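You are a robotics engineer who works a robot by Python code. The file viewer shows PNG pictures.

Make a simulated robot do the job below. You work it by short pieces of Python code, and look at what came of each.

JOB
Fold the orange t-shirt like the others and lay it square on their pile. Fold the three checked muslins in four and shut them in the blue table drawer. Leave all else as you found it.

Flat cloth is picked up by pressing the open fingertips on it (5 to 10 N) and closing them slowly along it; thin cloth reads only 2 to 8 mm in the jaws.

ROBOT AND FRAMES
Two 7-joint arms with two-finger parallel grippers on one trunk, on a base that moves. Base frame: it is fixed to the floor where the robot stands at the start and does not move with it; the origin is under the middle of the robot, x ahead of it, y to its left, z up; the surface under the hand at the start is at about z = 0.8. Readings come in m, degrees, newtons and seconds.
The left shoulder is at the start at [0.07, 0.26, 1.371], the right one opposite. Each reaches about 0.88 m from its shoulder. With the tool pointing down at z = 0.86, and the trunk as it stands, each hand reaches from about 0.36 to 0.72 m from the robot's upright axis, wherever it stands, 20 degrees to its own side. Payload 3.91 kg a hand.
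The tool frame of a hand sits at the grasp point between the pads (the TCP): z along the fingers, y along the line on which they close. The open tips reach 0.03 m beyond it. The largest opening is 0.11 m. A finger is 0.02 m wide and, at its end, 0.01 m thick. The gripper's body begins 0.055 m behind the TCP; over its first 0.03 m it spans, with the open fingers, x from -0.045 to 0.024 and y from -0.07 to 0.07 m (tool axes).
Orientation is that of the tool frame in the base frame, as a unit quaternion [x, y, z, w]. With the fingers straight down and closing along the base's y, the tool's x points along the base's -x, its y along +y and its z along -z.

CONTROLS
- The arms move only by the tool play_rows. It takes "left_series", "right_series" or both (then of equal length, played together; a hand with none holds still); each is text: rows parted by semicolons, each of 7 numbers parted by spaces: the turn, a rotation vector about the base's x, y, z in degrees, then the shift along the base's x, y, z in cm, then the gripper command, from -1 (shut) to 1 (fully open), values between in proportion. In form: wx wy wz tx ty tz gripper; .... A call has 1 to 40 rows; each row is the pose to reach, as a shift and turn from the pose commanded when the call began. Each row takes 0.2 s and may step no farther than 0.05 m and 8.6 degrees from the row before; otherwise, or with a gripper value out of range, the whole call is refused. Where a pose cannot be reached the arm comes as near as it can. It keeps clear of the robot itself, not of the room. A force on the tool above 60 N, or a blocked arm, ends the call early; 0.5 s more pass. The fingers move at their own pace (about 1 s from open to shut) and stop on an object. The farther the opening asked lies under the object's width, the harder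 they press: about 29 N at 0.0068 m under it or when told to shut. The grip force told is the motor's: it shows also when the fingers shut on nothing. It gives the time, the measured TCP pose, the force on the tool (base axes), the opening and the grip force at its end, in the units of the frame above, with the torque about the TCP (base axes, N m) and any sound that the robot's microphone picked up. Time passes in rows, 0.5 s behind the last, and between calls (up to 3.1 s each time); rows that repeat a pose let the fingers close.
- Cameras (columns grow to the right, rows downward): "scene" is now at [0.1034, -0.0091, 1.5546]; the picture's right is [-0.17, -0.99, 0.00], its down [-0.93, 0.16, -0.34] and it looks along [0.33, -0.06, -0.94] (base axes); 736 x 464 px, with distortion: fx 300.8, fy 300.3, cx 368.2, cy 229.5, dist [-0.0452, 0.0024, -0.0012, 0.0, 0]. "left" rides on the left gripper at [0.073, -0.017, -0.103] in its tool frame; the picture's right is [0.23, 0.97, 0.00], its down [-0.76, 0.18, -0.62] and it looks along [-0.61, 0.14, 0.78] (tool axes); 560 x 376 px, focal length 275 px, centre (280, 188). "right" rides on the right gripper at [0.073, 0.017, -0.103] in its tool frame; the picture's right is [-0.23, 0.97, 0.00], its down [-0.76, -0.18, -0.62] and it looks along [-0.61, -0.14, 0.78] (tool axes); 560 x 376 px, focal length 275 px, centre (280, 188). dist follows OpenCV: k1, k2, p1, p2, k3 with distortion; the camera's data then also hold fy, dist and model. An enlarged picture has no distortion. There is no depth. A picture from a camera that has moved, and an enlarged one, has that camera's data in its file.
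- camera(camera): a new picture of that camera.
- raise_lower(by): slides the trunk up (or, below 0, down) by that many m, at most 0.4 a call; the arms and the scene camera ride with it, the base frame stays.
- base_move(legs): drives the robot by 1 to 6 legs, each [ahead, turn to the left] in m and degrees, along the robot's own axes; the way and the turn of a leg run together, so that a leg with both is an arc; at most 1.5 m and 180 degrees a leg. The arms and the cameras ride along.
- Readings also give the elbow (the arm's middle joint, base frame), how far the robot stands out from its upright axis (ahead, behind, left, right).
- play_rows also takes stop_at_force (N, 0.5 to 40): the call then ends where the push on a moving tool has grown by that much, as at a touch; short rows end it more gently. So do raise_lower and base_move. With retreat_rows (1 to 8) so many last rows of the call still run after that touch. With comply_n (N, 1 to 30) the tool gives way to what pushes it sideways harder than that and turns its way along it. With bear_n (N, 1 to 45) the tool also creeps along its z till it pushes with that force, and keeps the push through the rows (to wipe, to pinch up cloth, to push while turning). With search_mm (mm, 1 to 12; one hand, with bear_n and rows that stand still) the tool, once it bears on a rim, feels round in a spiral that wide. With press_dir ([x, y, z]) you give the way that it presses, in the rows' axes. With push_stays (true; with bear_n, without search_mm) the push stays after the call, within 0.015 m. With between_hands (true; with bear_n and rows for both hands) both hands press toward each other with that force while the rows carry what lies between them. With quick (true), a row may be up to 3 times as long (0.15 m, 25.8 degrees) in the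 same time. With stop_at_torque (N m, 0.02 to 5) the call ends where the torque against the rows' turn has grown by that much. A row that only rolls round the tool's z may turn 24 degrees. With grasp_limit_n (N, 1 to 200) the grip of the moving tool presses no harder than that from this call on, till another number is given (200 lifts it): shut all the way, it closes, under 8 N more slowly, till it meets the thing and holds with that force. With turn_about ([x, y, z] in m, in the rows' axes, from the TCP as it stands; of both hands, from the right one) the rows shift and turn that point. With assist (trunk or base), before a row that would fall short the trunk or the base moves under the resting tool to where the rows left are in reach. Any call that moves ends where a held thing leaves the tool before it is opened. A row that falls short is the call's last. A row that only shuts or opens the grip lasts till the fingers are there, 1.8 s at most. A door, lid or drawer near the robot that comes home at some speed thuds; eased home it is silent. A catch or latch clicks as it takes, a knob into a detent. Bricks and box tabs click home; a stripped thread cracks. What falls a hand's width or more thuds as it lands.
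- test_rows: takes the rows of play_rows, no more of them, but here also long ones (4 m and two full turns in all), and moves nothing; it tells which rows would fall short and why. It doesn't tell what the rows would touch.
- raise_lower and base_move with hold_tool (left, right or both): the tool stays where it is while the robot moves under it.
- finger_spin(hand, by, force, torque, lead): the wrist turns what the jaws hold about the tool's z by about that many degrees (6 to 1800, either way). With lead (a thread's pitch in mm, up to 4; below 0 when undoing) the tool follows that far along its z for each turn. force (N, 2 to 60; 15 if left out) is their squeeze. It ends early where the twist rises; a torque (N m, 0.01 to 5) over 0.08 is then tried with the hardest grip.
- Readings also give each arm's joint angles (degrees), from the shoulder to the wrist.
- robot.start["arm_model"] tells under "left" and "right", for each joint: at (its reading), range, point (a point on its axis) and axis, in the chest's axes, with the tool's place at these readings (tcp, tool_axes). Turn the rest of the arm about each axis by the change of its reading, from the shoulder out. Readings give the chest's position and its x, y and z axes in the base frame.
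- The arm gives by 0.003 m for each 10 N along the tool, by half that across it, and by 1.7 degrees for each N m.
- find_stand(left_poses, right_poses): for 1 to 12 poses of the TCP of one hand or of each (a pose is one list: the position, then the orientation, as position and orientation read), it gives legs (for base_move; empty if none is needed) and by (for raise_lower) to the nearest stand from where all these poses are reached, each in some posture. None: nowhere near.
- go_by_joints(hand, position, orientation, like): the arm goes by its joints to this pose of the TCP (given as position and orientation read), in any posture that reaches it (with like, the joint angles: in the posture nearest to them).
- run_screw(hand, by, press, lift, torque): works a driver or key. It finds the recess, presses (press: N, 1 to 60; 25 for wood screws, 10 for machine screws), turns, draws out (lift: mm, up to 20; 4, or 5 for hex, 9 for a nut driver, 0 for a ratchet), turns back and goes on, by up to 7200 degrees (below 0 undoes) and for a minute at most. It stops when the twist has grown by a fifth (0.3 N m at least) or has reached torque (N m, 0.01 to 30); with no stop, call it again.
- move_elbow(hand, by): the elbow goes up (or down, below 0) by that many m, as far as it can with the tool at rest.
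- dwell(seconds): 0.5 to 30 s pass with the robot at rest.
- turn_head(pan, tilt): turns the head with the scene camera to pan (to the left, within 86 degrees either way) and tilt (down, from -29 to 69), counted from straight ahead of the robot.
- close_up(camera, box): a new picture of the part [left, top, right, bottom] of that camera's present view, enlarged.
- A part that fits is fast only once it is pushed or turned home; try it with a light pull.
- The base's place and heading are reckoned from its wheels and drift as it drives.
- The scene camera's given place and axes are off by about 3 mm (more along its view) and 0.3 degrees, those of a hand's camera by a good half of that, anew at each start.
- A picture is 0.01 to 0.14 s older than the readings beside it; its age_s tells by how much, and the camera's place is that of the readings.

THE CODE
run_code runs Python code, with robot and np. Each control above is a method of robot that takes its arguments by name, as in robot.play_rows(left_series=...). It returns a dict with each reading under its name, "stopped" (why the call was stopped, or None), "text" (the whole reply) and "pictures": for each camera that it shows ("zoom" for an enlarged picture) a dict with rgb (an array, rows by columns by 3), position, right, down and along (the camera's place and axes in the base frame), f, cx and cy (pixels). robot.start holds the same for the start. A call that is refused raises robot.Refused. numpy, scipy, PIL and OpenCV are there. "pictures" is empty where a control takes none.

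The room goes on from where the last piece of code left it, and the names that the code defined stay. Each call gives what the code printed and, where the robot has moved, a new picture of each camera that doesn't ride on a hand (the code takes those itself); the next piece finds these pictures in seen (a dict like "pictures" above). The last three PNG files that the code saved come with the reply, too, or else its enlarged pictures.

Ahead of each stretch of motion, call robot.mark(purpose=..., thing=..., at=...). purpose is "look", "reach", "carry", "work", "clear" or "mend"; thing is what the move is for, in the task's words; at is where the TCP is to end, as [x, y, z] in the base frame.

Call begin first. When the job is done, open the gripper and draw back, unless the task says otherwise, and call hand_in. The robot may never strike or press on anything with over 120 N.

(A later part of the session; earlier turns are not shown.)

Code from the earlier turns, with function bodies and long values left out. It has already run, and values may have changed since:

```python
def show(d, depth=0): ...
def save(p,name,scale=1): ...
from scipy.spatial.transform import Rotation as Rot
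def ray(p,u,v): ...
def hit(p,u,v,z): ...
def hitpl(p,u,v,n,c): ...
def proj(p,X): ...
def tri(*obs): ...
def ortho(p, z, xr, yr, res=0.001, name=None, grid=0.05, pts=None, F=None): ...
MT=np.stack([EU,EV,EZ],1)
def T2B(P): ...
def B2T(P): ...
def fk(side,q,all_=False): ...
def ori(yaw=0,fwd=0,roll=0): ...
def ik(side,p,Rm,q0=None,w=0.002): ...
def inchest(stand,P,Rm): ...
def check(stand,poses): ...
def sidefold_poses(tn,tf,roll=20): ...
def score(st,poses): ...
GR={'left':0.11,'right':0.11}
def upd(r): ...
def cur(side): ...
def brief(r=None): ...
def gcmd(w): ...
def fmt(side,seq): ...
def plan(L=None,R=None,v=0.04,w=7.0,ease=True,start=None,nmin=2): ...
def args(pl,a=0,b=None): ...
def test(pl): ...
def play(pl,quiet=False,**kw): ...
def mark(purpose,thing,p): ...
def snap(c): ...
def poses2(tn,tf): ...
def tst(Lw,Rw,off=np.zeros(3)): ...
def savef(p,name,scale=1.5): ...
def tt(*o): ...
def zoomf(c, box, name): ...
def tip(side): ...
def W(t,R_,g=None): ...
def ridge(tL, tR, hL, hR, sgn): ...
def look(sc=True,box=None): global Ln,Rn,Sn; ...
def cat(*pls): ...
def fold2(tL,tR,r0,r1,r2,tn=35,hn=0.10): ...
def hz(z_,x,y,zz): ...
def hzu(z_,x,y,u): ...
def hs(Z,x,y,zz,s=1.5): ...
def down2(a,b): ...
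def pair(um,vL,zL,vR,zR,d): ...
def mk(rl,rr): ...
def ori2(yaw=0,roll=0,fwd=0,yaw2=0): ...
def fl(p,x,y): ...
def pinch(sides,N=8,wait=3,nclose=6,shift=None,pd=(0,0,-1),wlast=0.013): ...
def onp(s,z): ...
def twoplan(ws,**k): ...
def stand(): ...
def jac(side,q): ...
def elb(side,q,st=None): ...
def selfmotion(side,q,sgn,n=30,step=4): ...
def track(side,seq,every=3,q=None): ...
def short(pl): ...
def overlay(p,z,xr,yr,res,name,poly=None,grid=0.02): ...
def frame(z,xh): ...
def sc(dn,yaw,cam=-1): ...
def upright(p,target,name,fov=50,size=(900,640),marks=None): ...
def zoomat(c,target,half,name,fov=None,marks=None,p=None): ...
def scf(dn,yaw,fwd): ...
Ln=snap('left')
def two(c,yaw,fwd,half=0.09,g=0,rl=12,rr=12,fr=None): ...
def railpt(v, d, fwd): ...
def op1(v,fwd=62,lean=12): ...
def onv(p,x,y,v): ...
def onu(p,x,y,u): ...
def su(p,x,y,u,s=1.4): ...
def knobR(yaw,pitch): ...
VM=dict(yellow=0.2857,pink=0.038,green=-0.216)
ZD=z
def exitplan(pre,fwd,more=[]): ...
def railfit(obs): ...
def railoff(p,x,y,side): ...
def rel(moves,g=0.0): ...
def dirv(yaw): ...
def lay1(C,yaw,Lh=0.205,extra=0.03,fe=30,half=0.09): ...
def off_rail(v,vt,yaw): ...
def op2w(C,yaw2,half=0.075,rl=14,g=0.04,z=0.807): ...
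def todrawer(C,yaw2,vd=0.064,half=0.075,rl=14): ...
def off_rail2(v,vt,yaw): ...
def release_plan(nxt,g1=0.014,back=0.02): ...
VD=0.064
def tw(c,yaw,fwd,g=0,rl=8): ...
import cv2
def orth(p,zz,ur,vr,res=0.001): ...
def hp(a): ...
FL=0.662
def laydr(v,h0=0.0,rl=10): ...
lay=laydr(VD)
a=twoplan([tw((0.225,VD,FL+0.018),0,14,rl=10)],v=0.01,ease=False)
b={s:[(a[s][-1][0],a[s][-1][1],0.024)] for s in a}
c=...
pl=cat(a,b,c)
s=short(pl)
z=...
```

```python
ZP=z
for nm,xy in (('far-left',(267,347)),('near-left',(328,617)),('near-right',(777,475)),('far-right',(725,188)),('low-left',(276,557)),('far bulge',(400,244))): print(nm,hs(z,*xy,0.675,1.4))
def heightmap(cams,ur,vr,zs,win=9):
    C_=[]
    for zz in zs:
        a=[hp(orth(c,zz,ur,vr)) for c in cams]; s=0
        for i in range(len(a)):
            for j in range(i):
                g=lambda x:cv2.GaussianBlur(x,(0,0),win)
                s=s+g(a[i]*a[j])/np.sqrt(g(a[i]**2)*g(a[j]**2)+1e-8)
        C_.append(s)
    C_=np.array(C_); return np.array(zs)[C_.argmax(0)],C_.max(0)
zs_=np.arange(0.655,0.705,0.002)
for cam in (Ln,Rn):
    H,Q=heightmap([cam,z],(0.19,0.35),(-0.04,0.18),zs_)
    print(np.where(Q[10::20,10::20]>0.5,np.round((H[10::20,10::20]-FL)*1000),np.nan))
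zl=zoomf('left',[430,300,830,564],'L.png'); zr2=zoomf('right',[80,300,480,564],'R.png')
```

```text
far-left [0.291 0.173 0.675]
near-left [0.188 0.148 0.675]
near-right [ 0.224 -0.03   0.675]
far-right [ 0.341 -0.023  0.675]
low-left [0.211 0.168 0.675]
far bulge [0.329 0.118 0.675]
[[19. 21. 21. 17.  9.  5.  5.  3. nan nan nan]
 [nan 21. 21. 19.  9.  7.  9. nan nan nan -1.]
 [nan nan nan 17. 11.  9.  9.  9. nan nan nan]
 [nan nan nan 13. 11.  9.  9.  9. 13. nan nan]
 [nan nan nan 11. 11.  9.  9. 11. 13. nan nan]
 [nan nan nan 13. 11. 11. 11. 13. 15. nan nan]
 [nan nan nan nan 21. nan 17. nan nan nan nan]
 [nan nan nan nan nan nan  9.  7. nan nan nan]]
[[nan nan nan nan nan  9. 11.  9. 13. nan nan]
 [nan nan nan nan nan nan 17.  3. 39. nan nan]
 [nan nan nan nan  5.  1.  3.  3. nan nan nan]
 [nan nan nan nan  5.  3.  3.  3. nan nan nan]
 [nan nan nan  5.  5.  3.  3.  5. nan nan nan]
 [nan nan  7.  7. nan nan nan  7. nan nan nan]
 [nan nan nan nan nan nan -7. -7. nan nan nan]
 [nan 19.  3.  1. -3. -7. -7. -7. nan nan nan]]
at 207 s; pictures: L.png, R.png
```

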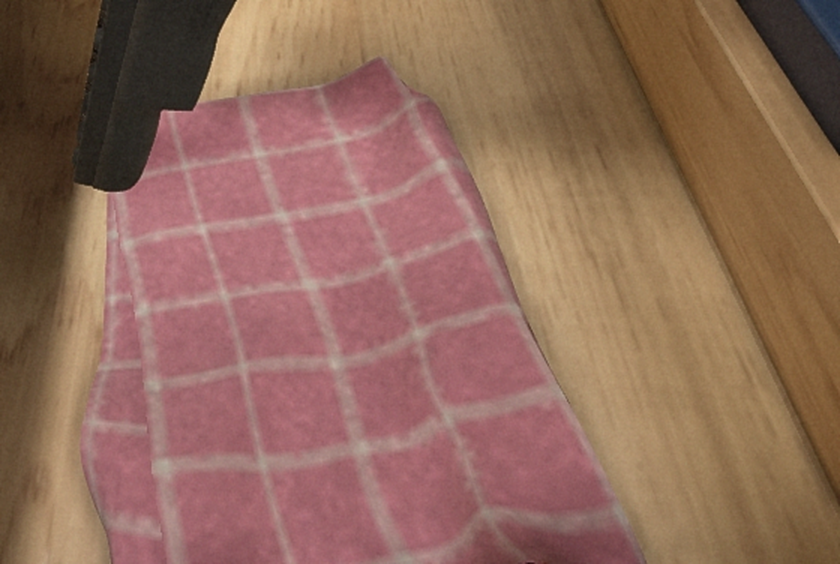

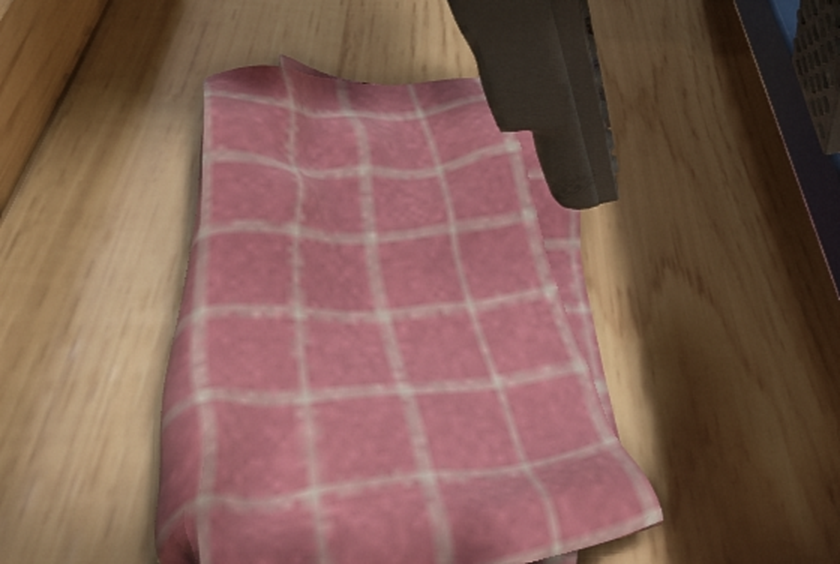

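```python
def arc(st,d,th):
    a=np.radians(st[2]); t=np.radians(th); c=d if abs(t)<1e-6 else d*np.sin(t/2)/(t/2)
    return (st[0]+c*np.cos(a+t/2),st[1]+c*np.sin(a+t/2),st[2]+th,st[3])
def emu(w,st):
    s0=stand(); Rz=Rot.from_euler('z',s0[2],degrees=True).as_matrix(); out=[]
    for P,Rm,g in w:
        p,R_=inchest(st,P,Rm); out.append((Rz@p+[s0[0],s0[1],s0[3]],Rz@R_,g))
    return tuple(out)
def railpath(v,fw,vm):
    return [two((0.50,vm,0.97),0,45,g=0.04),two((0.68,(vm+2*v)/3,1.20),0,58,g=0.04),two(railpt(v,-0.045,fw),0,fw,g=0.04)]
print(stand())
for d,th in ((0.06,13),(0.08,13),(0.08,17),(0.10,15)):
    st=arc(stand(),d,th); v=VM['yellow']
    ws=railpath(v,60,0.19)+[two(railpt(v,0.016,60),0,60)]
    pl=twoplan([emu(w,st) for w in ws]); print(d,th,np.round(st,3),len(pl['left']),short(pl))
```

```text
(np.float64(-0.0633282219133303), np.float64(0.04906145441480503), np.float64(0.09999999999999787), np.float64(1.2689))
0.06 13 [-0.004  0.056 13.1    1.269] 20 OK
0.08 13 [ 0.016  0.058 13.1    1.269] 20 OK
0.08 17 [ 0.015  0.061 17.1    1.269] 20 right 4.. 6 joint 2, 3, 7 at its end (1 is at the shoulder); short by 0.02 m and 4.0 degrees
0.1 15 [ 0.036  0.062 15.1    1.269] 20 right 3.. 7 joint 2, 7 at its end (1 is at the shoulder); short by 0.004 m and 1.0 degrees
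at 207 s; pictures: scene
```

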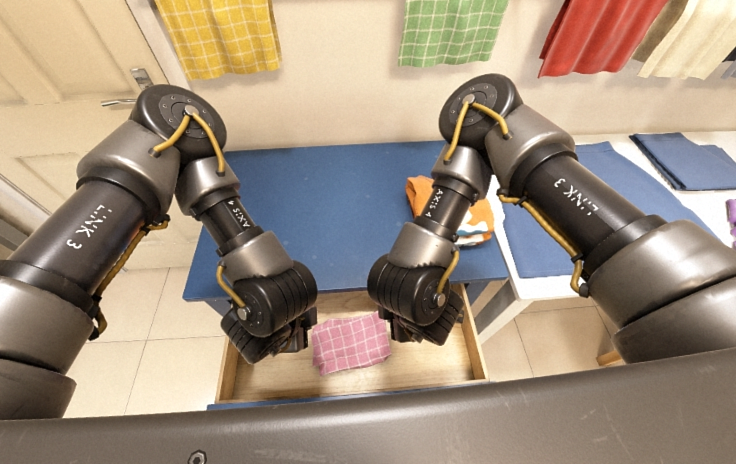

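```python
FW=60; v=VM['yellow']
mark('reach','yellow muslin',two(railpt(v,0.015,FW),0,FW)[0][0])
r=upd(robot.base_move(legs=[[0.075,13]])); brief(r); print(stand())
pl=twoplan(railpath(v,FW,0.19)); s=short(pl); print(s,short(twoplan(railpath(v,FW,0.19)+[two(railpt(v,0.016,FW),0,FW)])))
if s=='OK' and not r['stopped']:
    r=play(pl); look()
```

```text
t 209.0 stopped None base [0.0303, 0.0532, -8.5] chest z 1.2688
  left [0.3183 0.2342 0.8775] z [ 0.45 -0.11 -0.88] y [0.88 0.21 0.43] F [-0.5  0.4  0.4] open 0.0338 gf 0.0 q [  88   -5 -137  138  -70  -60  140] el [0.39 0.36 1.23]
  right [0.3581 0.0661 0.8768] z [ 0.35  0.29 -0.89] y [-0.88 -0.21 -0.42] F [-0.1 -0.3  0.2] open 0.0338 gf 0.0 q [  87   -7 -132  135  -74  -56  143] el [ 0.48 -0.02  1.23]
(np.float64(0.0099611764596095), np.float64(0.05691664926487259), np.float64(13.2), np.float64(1.2688))
OK OK
t 213.4 stopped None base [0.0302, 0.0532, -8.4] chest z 1.2692
  left [0.7393 0.3827 1.3292] z [ 0.85 -0.21 -0.49] y [ 0.5  -0.    0.86] F [-0.5  0.8  0.4] open 0.0398 gf 0.1 q [114  25 -97  69 -43  -2  30] el [0.31 0.53 1.41]
  right [0.7387 0.1905 1.3297] z [ 0.84  0.21 -0.49] y [-0.5  -0.   -0.86] F [-0.7 -0.1  0.3] open 0.0398 gf 0.0 q [ 129   -1 -120   73  -55  -12   82] el [ 0.43 -0.08  1.5 ]
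  > left joints allow a turn about the tool's z of: [230.0, -360.0]
  > right joints allow a turn about the tool's z of: [120.0, -270.0]
at 213 s; pictures: scene, L.png, R.png
```

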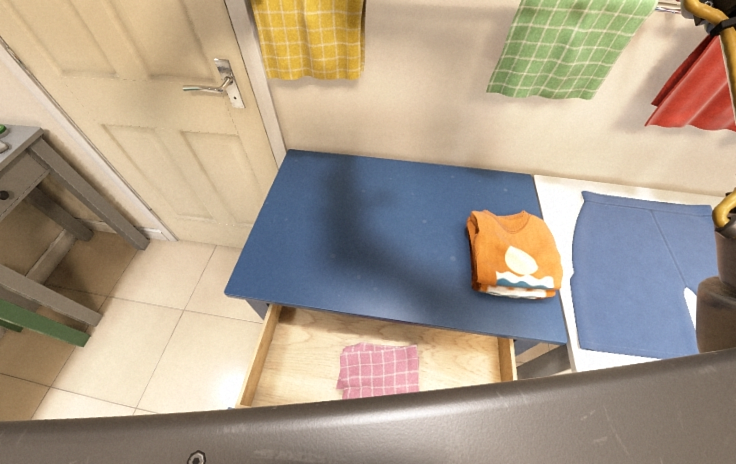

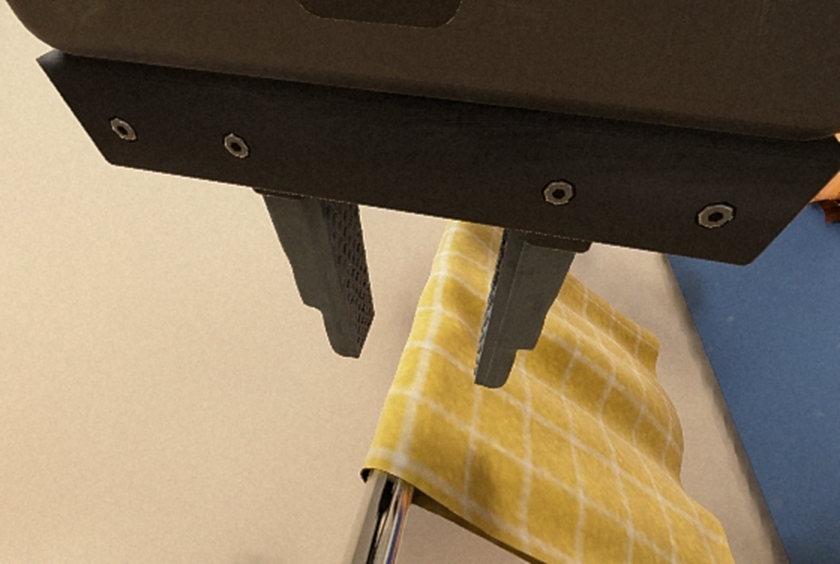

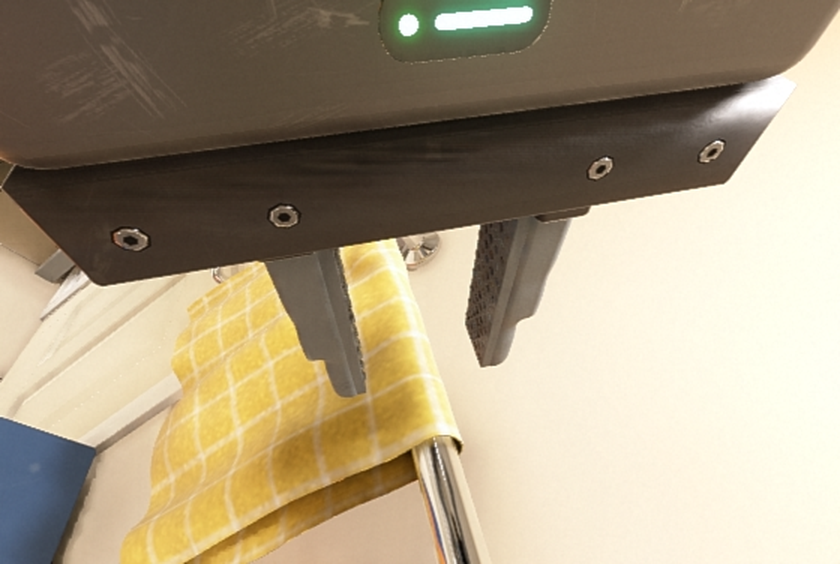

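```python
zl=zoomf('left',[280,420,490,560],'L.png'); zr2=zoomf('right',[340,390,550,530],'R.png')
print('L',railoff(Ln,359,530,'left'),railoff(Ln,402,533,'left'),'cloth',railoff(Ln,361,470,'left'),railoff(Ln,413,487,'left'))
print('R',railoff(Rn,429,520,'right'),railoff(Rn,477,514,'right'),'cloth',railoff(Rn,463,442,'right'),railoff(Rn,412,447,'right'))
print(tip('left'),tip('right'))
print('table corner',hs(Sn,224,291,0.8,1),hs(Sn,567,344,0.8,1))
```

```text
L (0.0078, 0.4231) (-0.0071, 0.4204) cloth (0.014, 0.4027) (-0.0072, 0.4042)
R (-0.0087, 0.1568) (0.0084, 0.1546) cloth (0.0118, 0.182) (-0.0089, 0.1851)
[0.7647 0.3764 1.3144] [0.764  0.1968 1.3149]
table corner [0.364 0.463 0.8  ] [ 0.352 -0.329  0.8  ]
at 213 s; pictures: L.png, R.png
```

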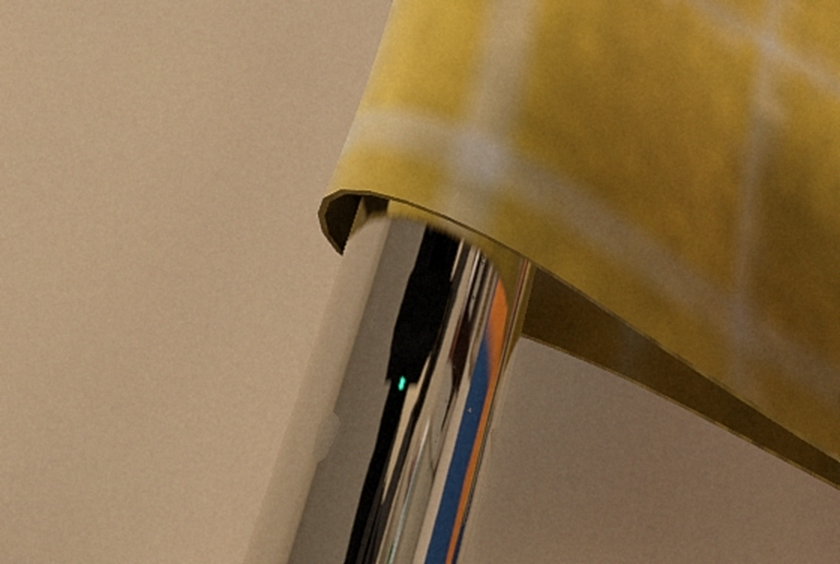

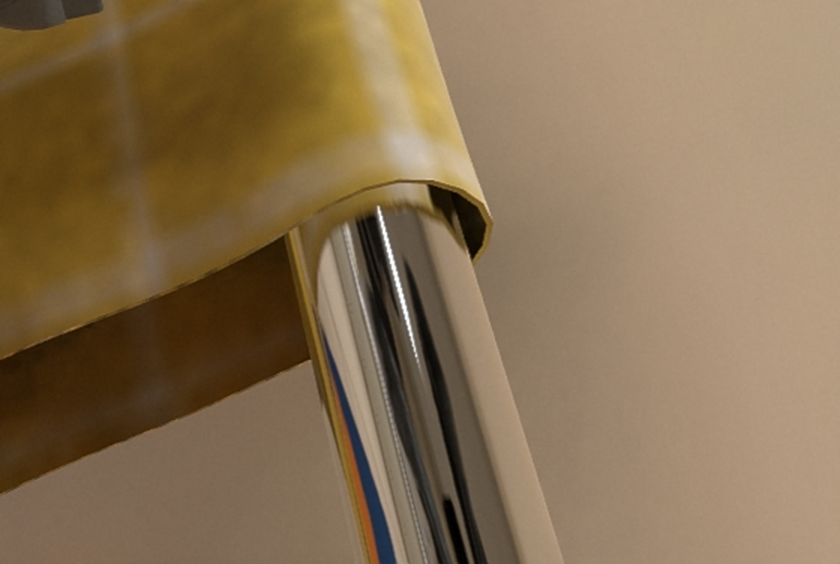

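```python
a_=np.radians(FW); ZT=np.array([np.sin(a_),0,-np.cos(a_)]); YT=np.array([np.cos(a_),0,np.sin(a_)])
vy=0.292
def railgrip(v,dL,dR,oL,oR,half=0.088,g=0.036):
    return (two(railpt(v,dL,FW)+oL*YT,0,FW,half,g)[0],two(railpt(v,dR,FW)+oR*YT,0,FW,half,g)[1])
pl=twoplan([railgrip(vy,-0.015,-0.015,0.002,0.002,g=0.04),railgrip(vy,0.018,0.016,0.0012,0.0007)],v=0.02); s=short(pl); print(s,len(pl['left']))
if s=='OK':
    for k in pl: pl[k]+=[(pl[k][-1][0],pl[k][-1][1],0.0)]
    r=play(pl,grasp_limit_n=5)
    zl=zoomf('left',[290,270,530,430],'L.png'); zr2=zoomf('right',[310,280,550,440],'R.png')
```

```text
OK 6
t 216.9 stopped None base [0.0303, 0.0532, -8.4] chest z 1.2693
  left [0.7928 0.386  1.3009] z [ 0.85 -0.21 -0.48] y [0.49 0.01 0.87] F [1.2 0.6 3.6] open 0.0208 gf 6.1 q [109  18 -99  52 -38   4  23] el [0.34 0.49 1.38]
  right [0.7918 0.1974 1.3002] z [ 0.85  0.21 -0.48] y [-0.49  0.   -0.87] F [0.4 0.1 3.3] open 0.0213 gf 6.2 q [ 123   -4 -125   60  -48  -10   75] el [ 0.44 -0.06  1.46]
  > left joints allow a turn about the tool's z of: [230.0, -360.0]
  > right joints allow a turn about the tool's z of: [290.0, -260.0]
at 217 s; pictures: scene, L.png, R.png
```

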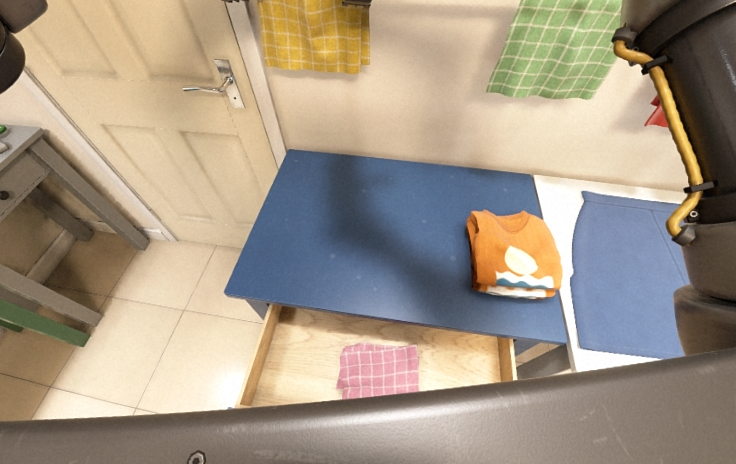

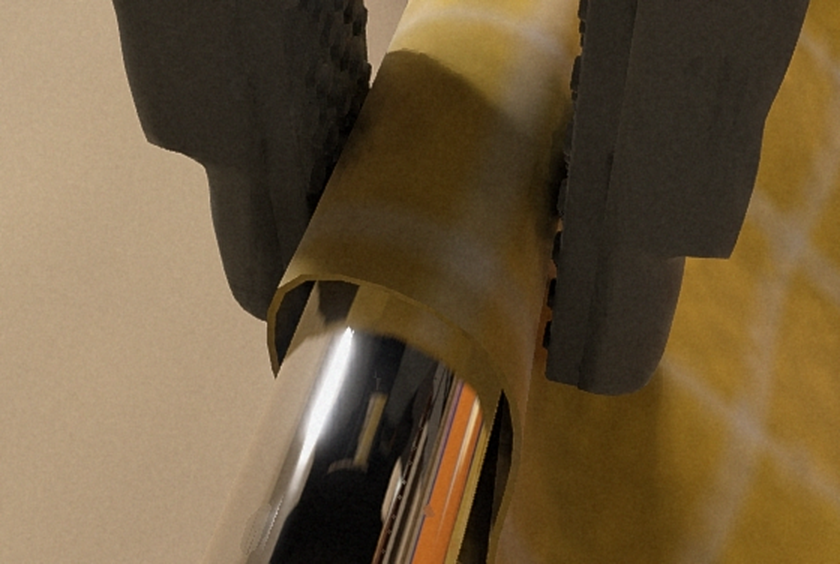

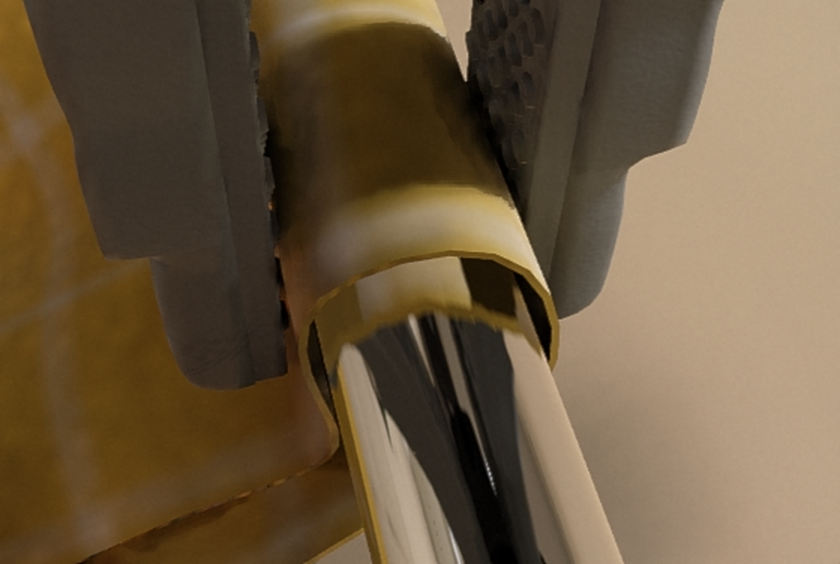

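```python
def relg(moves):
    out={}
    for i,s in enumerate(('left','right')):
        out[s+'_series']='; '.join('0 0 0 %.3f %.3f %.3f %.3f'%(*(T2B(np.array(m[i],float))*100),gcmd(m[2])) for m in moves)
        GR[s]=moves[-1][2]
    return out
mark('work','yellow muslin',cur('left')[0]-0.03*ZT)
def both(d,o,g): x=-d*ZT+o*YT; return (x,x,g)
mv=[both(0,0.001,0.027),both(0,0.003,0.027),both(0,0.0046,0.027),both(0.003,0.0046,0.027),both(0.006,0.0046,0.027),both(0.006,0.0046,0.0),both(0.006,0.0025,0.0),both(0.006,0.0005,0.0),both(0.006,0.0005,0.0)]
r=upd(robot.play_rows(**relg(mv),grasp_limit_n=5)); brief(r)
zl=zoomf('left',[290,270,530,430],'L.png'); zr2=zoomf('right',[310,280,550,440],'R.png')
```

```text
t 224.7 stopped None base [0.0303, 0.0532, -8.5] chest z 1.2694
  left [0.7886 0.3865 1.3031] z [ 0.85 -0.21 -0.49] y [0.5  0.   0.87] F [1.6 0.9 1.7] open 0.0203 gf 3.7 q [109  18 -98  54 -39   3  24] el [0.34 0.5  1.39]
  right [0.7871 0.1974 1.3028] z [ 0.85  0.21 -0.48] y [-0.49  0.   -0.87] F [-1.6  0.9  0.8] open 0.0203 gf 7.7 q [ 123   -3 -124   61  -49  -10   76] el [ 0.44 -0.06  1.46]
  > left joints allow a turn about the tool's z of: [230.0, -350.0]
  > right joints allow a turn about the tool's z of: [290.0, -260.0]
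at 225 s; pictures: scene, L.png, R.png
```

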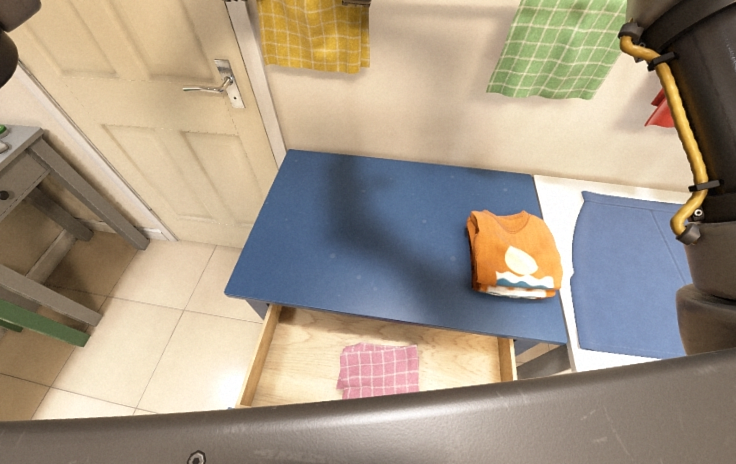

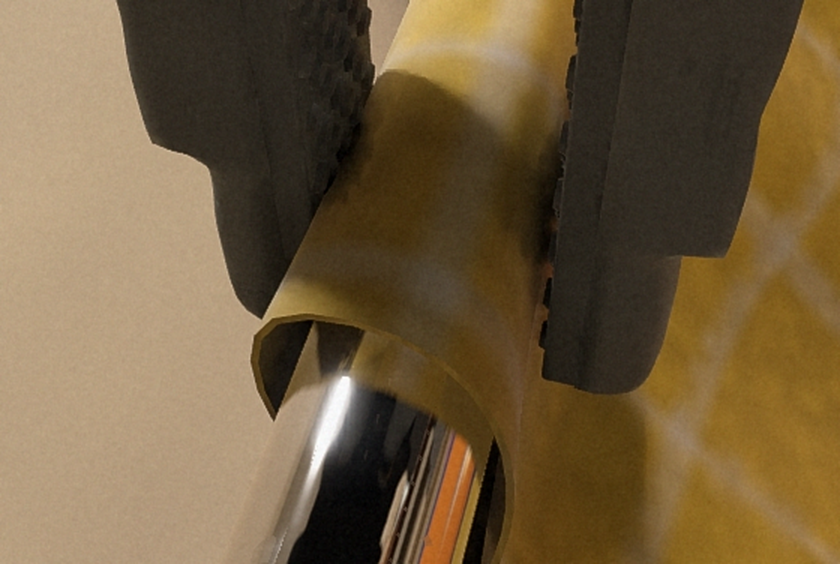

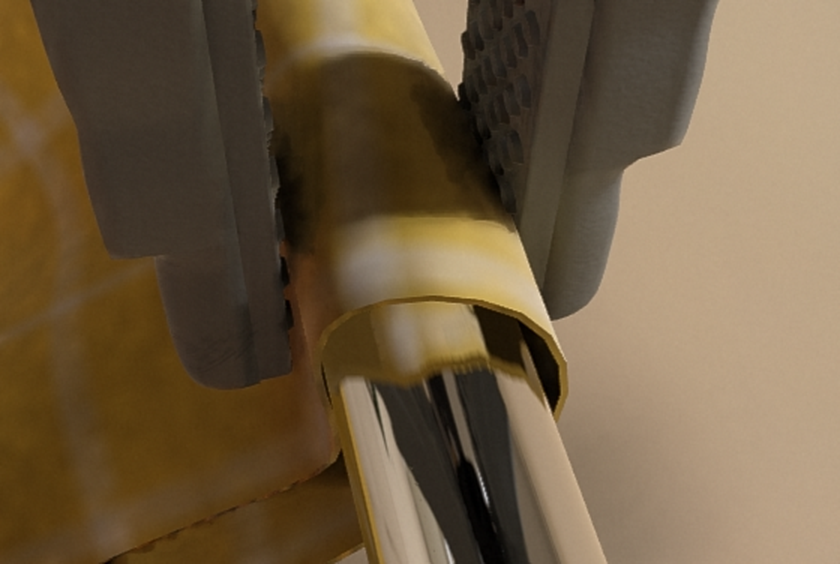

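```python
ds=list(np.arange(0.002,0.0201,0.0018))+[0.023,0.026]
mv=[(-d*ZT,-d*ZT) for d in ds]
r=upd(robot.play_rows(**rel(mv),grasp_limit_n=10)); brief(r)
zl=zoomf('left',[320,310,530,450],'L.png'); zr2=zoomf('right',[320,310,530,450],'R.png')
```

```text
t 228.2 stopped None base [0.0303, 0.0532, -8.4] chest z 1.2693
  left [0.766  0.3862 1.3162] z [ 0.85 -0.21 -0.49] y [0.5  0.   0.87] F [-0.2  0.9  1. ] open 0.0021 gf 17.7 q [111  22 -97  61 -41   0  26] el [0.32 0.51 1.4 ]
  right [0.7644 0.1967 1.3163] z [ 0.85  0.21 -0.48] y [-0.49 -0.   -0.87] F [-0.4 -0.3  0.5] open 0.0023 gf 9.5 q [ 126   -2 -122   66  -52  -12   78] el [ 0.44 -0.07  1.48]
  > left joints allow a turn about the tool's z of: [230.0, -350.0]
  > right joints allow a turn about the tool's z of: [290.0, -260.0]
at 229 s; pictures: scene, L.png, R.png
```

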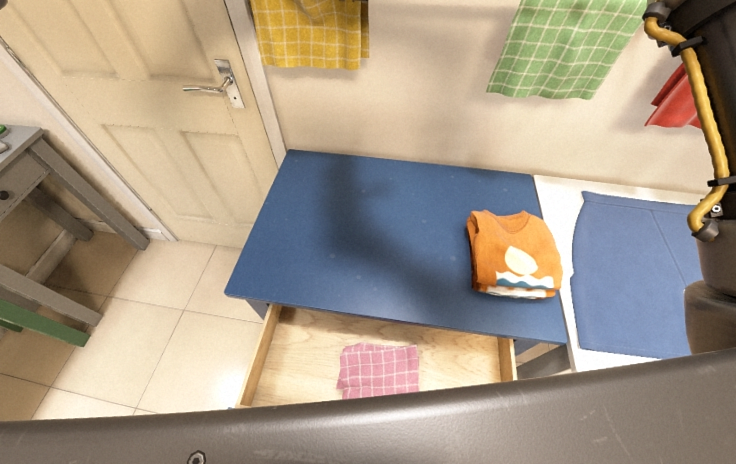

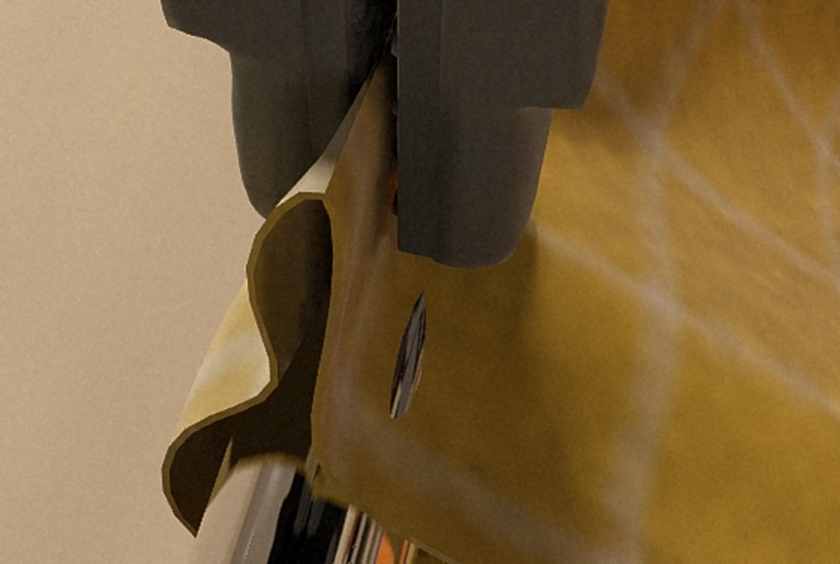

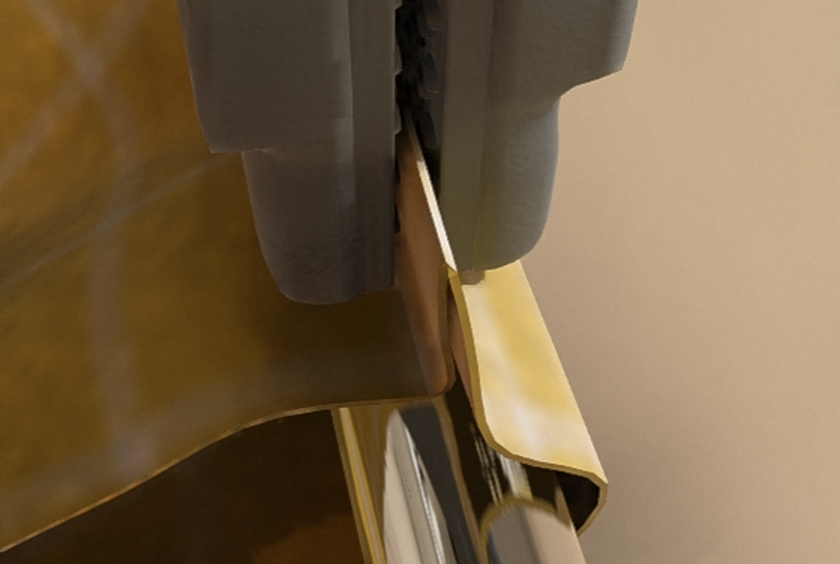

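```python
def seq1(C,yaw,v0,half=0.0955):
    l1=lay1(C,yaw,Lh=0.2,half=half); vt=(l1[0][0][0][1]+l1[0][1][0][1])/2
    return [two((0.745,v0,1.345),0,62,0.088),two((0.62,v0*0.8+vt*0.2,1.325),8,62,0.092),two((0.60,v0*0.4+vt*0.6,1.19),yaw*0.6,52,half)],l1
for yaw,C in ((45,(0.54,0.18)),(55,(0.55,0.19)),(55,(0.58,0.2)),(45,(0.58,0.2)),(35,(0.58,0.2))):
    o,l1=seq1(C,yaw,vy); a=twoplan(o+l1); st={s:a[s][-1] for s in a}; y2=yaw-90
    b=twoplan([two((C[0]-0.045,C[1]-0.035,0.875),yaw-35,18,0.09,0.036),op2w(C,y2,0.066,4,z=0.85),op2w(C,y2,0.066,4),op2w(C,y2,0.066,5,z=0.93)],start=st)
    print(yaw,C,len(a['left']),short(a),'||',short(cat(a,b)))
```

```text
45 (0.54, 0.18) 23 OK || OK
55 (0.55, 0.19) 24 OK || OK
55 (0.58, 0.2) 24 OK || OK
45 (0.58, 0.2) 24 OK || left 21..21 joint 3 at its end (1 is at the shoulder); short by 0.018 m and 0.0 degrees
35 (0.58, 0.2) 24 OK || left 20.. 22 joint 3 at its end (1 is at the shoulder); short by 0.003 m and 1.0 degrees | right 20.. 22 the arm would meet the other arm; short by 0.008 m and 3.0 degrees
at 230 s; pictures: scene
```

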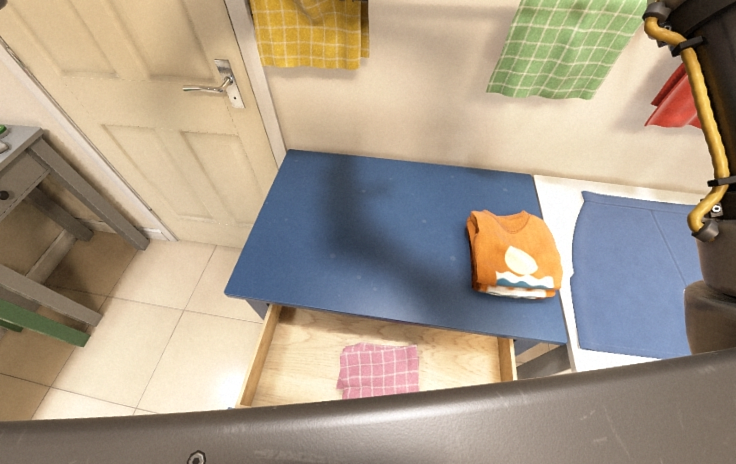

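```python
C1=(0.56,0.20); YW=55
o,l1=seq1(C1,YW,vy,half=0.095)
pl=twoplan(o+l1[:1],v=0.032); pl=cat({s:[(*cur(s),0.0)] for s in pl},pl); s=short(pl); print(s,len(pl['left']))
if s=='OK':
    mark('carry','yellow muslin',l1[-1][0][0])
    r=play(pl,grasp_limit_n=200); z=look(box=[200,30,460,230])
```

```text
OK 20
t 234.5 stopped None base [0.0302, 0.0532, -8.4] chest z 1.2689
  left [0.5463 0.3565 1.0613] z [ 0.54  0.42 -0.73] y [0.43 0.61 0.67] F [-0.1  0.1  0.4] open 0.0021 gf 29.1 q [ 116    3 -131  110  -72  -22  141] el [0.36 0.41 1.42]
  right [0.7122 0.2405 1.0613] z [ 0.2   0.66 -0.73] y [-0.43 -0.61 -0.67] F [-0.1 -0.5 -0.1] open 0.0021 gf 28.8 q [ 101    7 -122   64  -21   17   29] el [ 0.51 -0.11  1.32]
  > left joints allow a turn about the tool's z of: [310.0, -30.0]
  > right joints allow a turn about the tool's z of: [250.0, -220.0]
at 235 s; pictures: scene, L.png, R.png, Z.png
```

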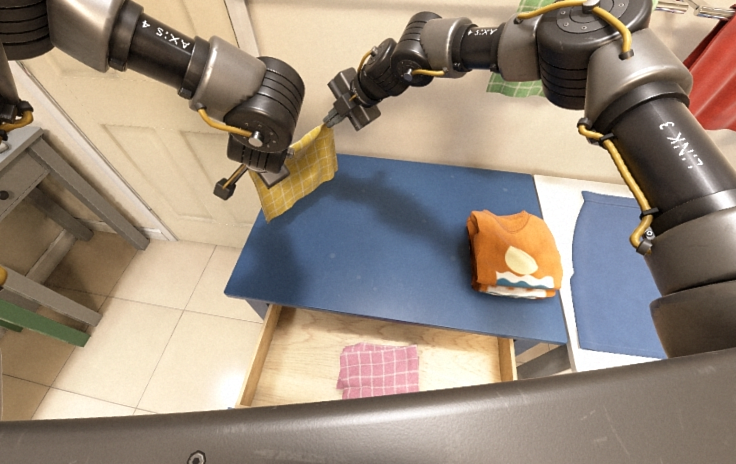

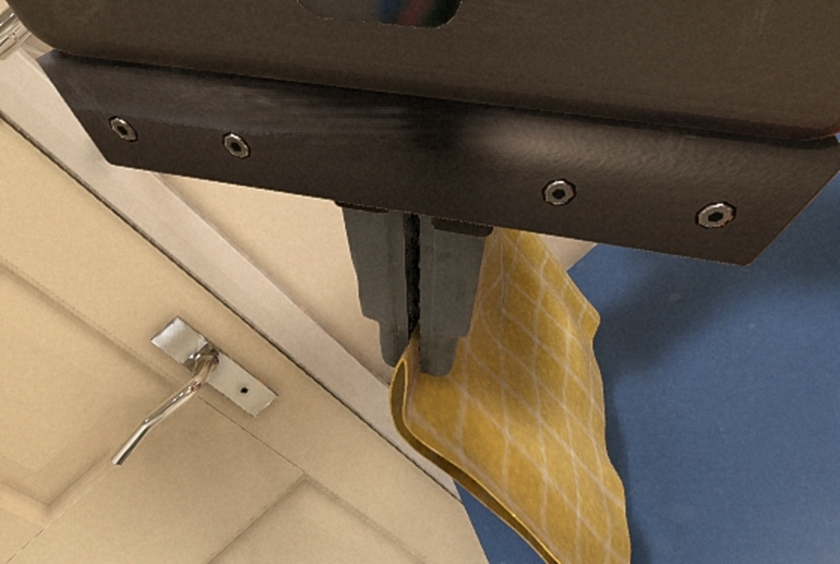

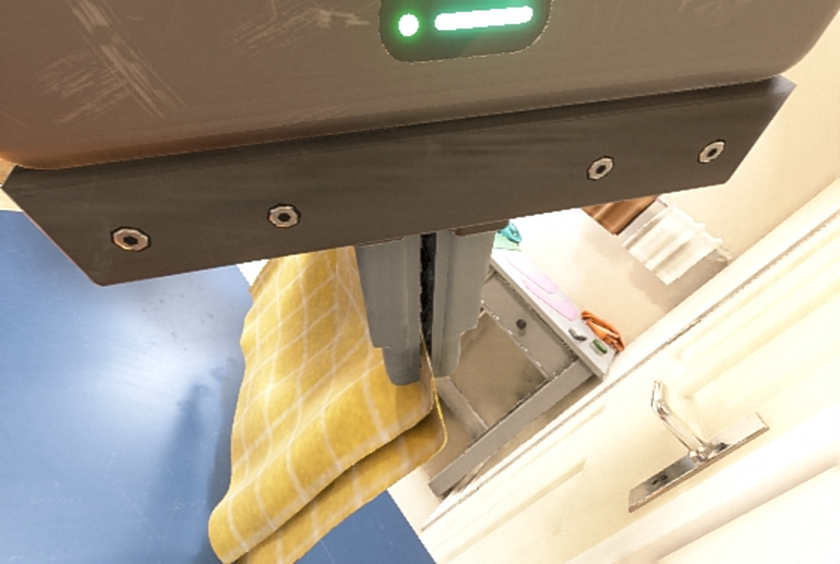

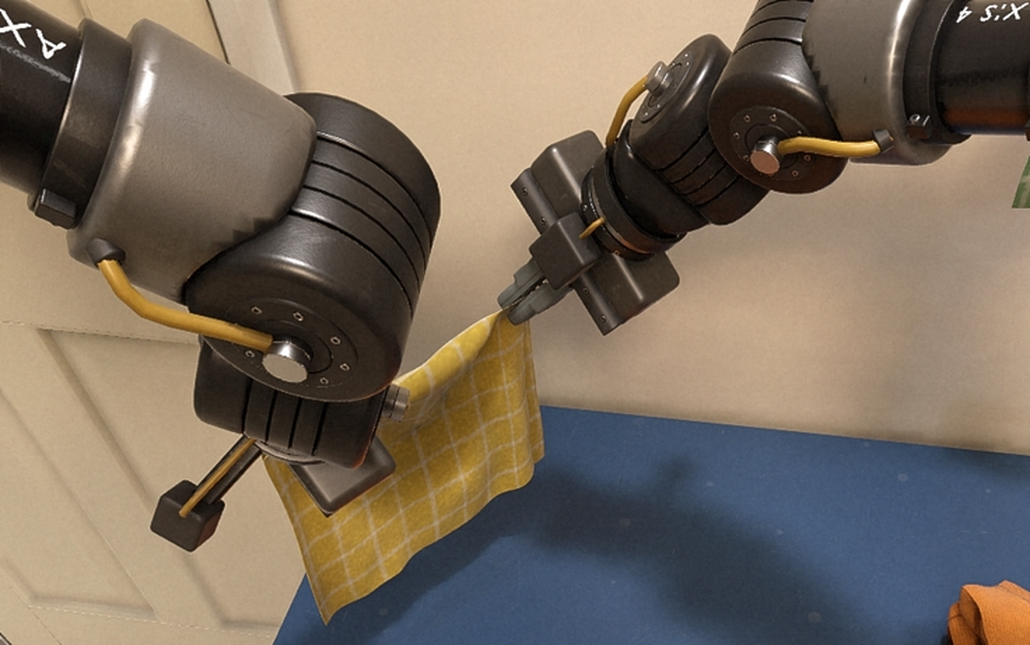

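```python
pl=twoplan(l1[1:],v=0.025); s=short(pl); print(s,len(pl['left']))
if s=='OK':
    mark('work','yellow muslin',l1[-1][0][0])
    r=play(pl); z=look(box=[220,140,480,330])
```

```text
OK 15
t 239.3 stopped None base [0.0303, 0.0532, -8.4] chest z 1.269
  left [0.4131 0.1662 0.839 ] z [ 0.45  0.28 -0.85] y [0.49 0.71 0.5 ] F [0.1 0.5 0.4] open 0.0021 gf 29.1 q [  84  -22 -132  101  -80  -31  171] el [0.39 0.24 1.22]
  right [0.5793 0.051  0.8394] z [ 0.11  0.52 -0.85] y [-0.49 -0.71 -0.5 ] F [-0.1 -0.3  0.1] open 0.0021 gf 28.9 q [  83   30 -124   94  -21   -6   13] el [ 0.5  -0.27  1.21]
  > left joints allow a turn about the tool's z of: [340.0, 0.0]
  > right joints allow a turn about the tool's z of: [180.0, -190.0]
at 239 s; pictures: scene, L.png, R.png, Z.png
```

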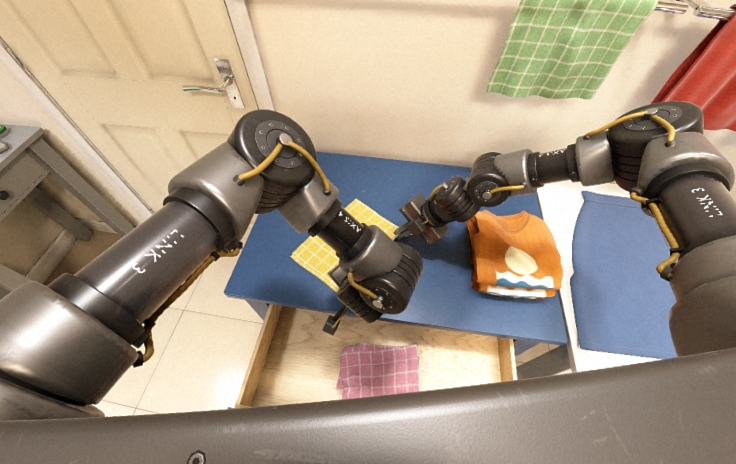

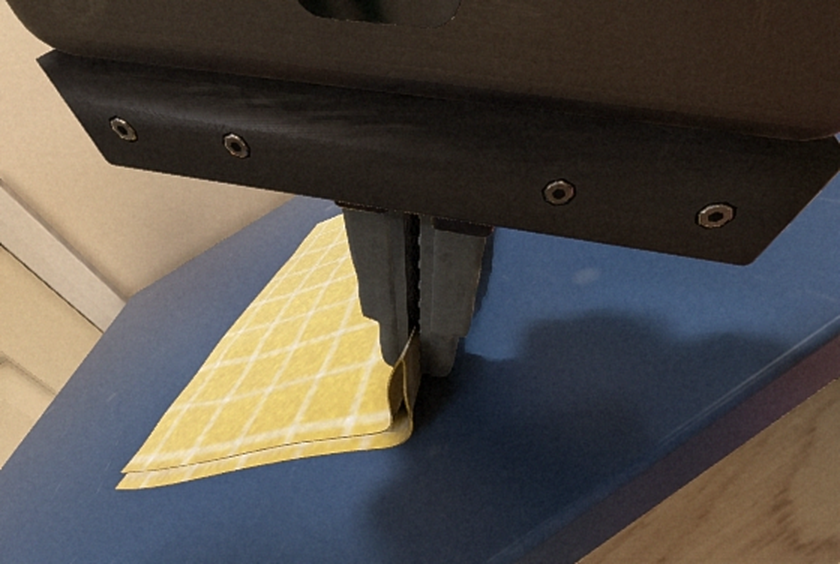

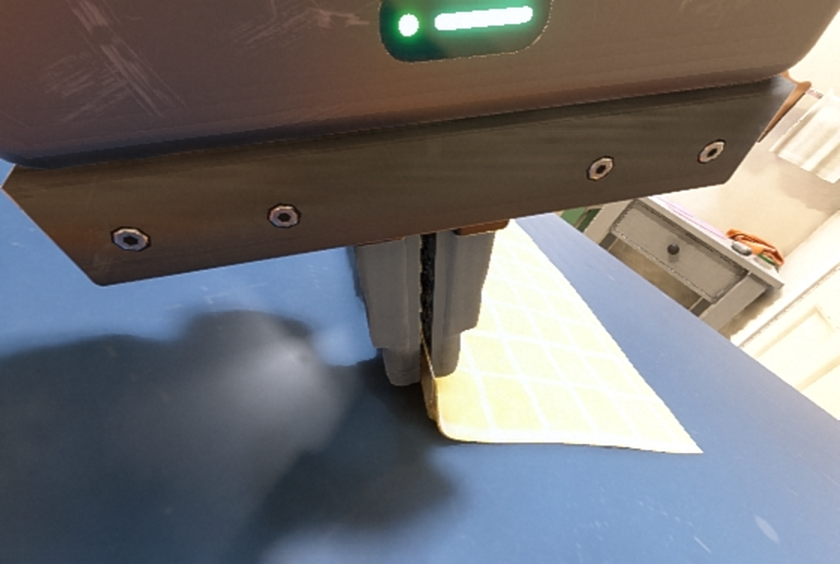

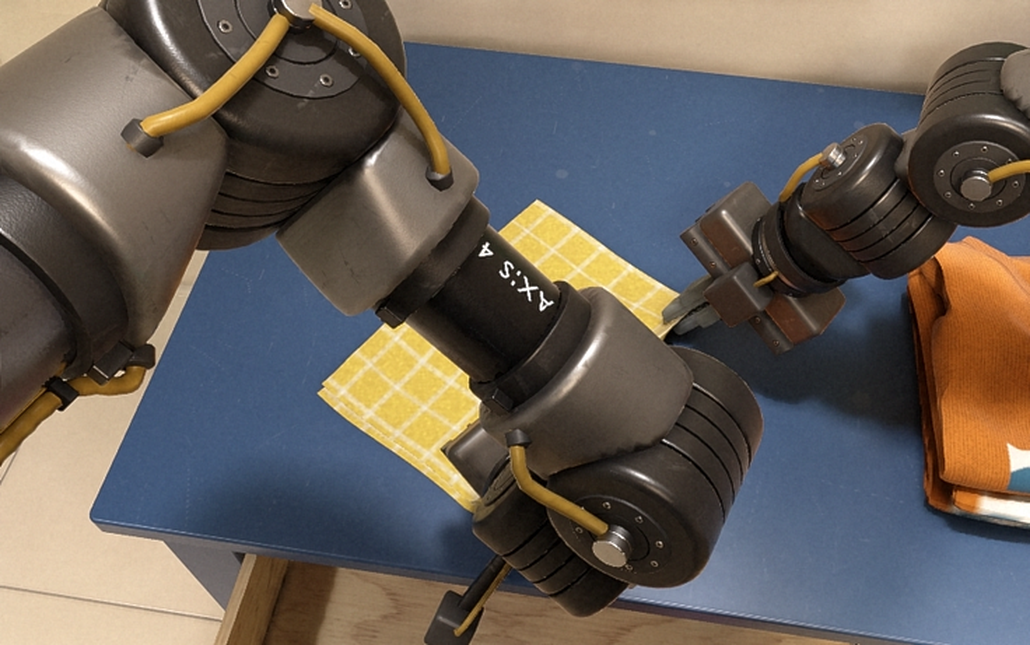

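```python
fL=(hs(z,318,392,0.802,1.4)+hs(z,323,382,0.802,1.4))/2; fR=hs(z,537,200,0.802,1.4); print(fL,fR,np.linalg.norm(fL-fR))
E_=(tip('left')+tip('right'))/2-0.016*dirv(YW); mf=(fL+fR)/2; C=((E_+mf)/2)[:2]; Y2=np.degrees(np.arctan2(*(mf-E_)[1::-1]))-90; print(E_,mf,C,Y2)
pl=release_plan([two((C[0]-0.04,C[1]-0.04,0.875),YW-35,18,0.09,0.045),op2w(C,Y2,0.068,4,0.054,z=0.85)])
s=short(pl); print(s)
if s=='OK':
    mark('reach','yellow muslin',op2w(C,Y2,0.068,4)[0][0])
    r=play(pl); z=look(box=[250,165,450,315])
```

```text
[0.4855 0.3295 0.802 ] [0.695 0.197 0.802] 0.2478840454728783
[0.4955 0.1075 0.8138] [0.5902 0.2632 0.802 ] [0.5429 0.1854] -31.306043362614886
left 3..3 joint 2, 5, 7 at its end (1 is at the shoulder); short by 0.007 m and 0.0 degrees
at 239 s; pictures: scene
```

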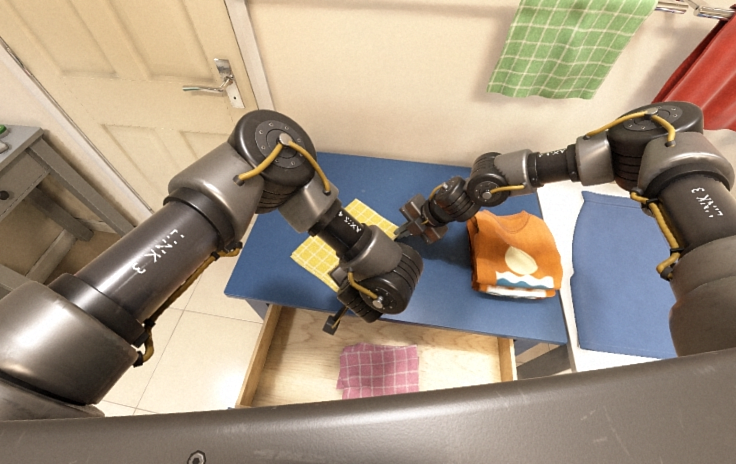

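```python
def release_plan(nxt,g1=0.014,up=0.022):
    cs={s:cur(s) for s in ('left','right')}
    a={s:[(cs[s][0],cs[s][1],g1)] for s in cs}
    Rz=Rot.from_euler('z',-3,degrees=True).as_matrix()
    w0=tuple((cs[s][0]+[0,0,up],Rz@cs[s][1],0.026) for s in ('left','right'))
    return cat(a,twoplan([w0]+nxt,start={s:a[s][-1] for s in a}))
pl=release_plan([two((C[0]-0.03,C[1]-0.035,0.87),YW-35,16,0.09,0.045),op2w(C,Y2,0.068,4,0.054,z=0.85)])
s=short(pl); print(s)
if s=='OK':
    mark('reach','yellow muslin',op2w(C,Y2,0.068,4)[0][0])
    r=play(pl); z=look(box=[250,165,450,315])
```

```text
OK
t 243.8 stopped None base [0.0303, 0.0532, -8.4] chest z 1.2695
  left [0.5794 0.2453 0.8798] z [-0.04 -0.06 -1.  ] y [ 0.85 -0.52 -0.01] F [0.1 0.3 0.4] open 0.0528 gf 0.0 q [  91   -4 -129   59  -54   24   25] el [0.4  0.36 1.25]
  right [0.5062 0.1254 0.8803] z [ 0.03  0.06 -1.  ] y [-0.85  0.52  0.  ] F [ 0.2 -0.2  0.1] open 0.053 gf 0.1 q [  86    7 -111   91  -66   -7  129] el [ 0.51 -0.11  1.23]
  > left joints allow a turn about the tool's z of: [210.0, -170.0]
  > right joints allow a turn about the tool's z of: [50.0, -310.0]
at 244 s; pictures: scene, L.png, R.png, Z.png
```

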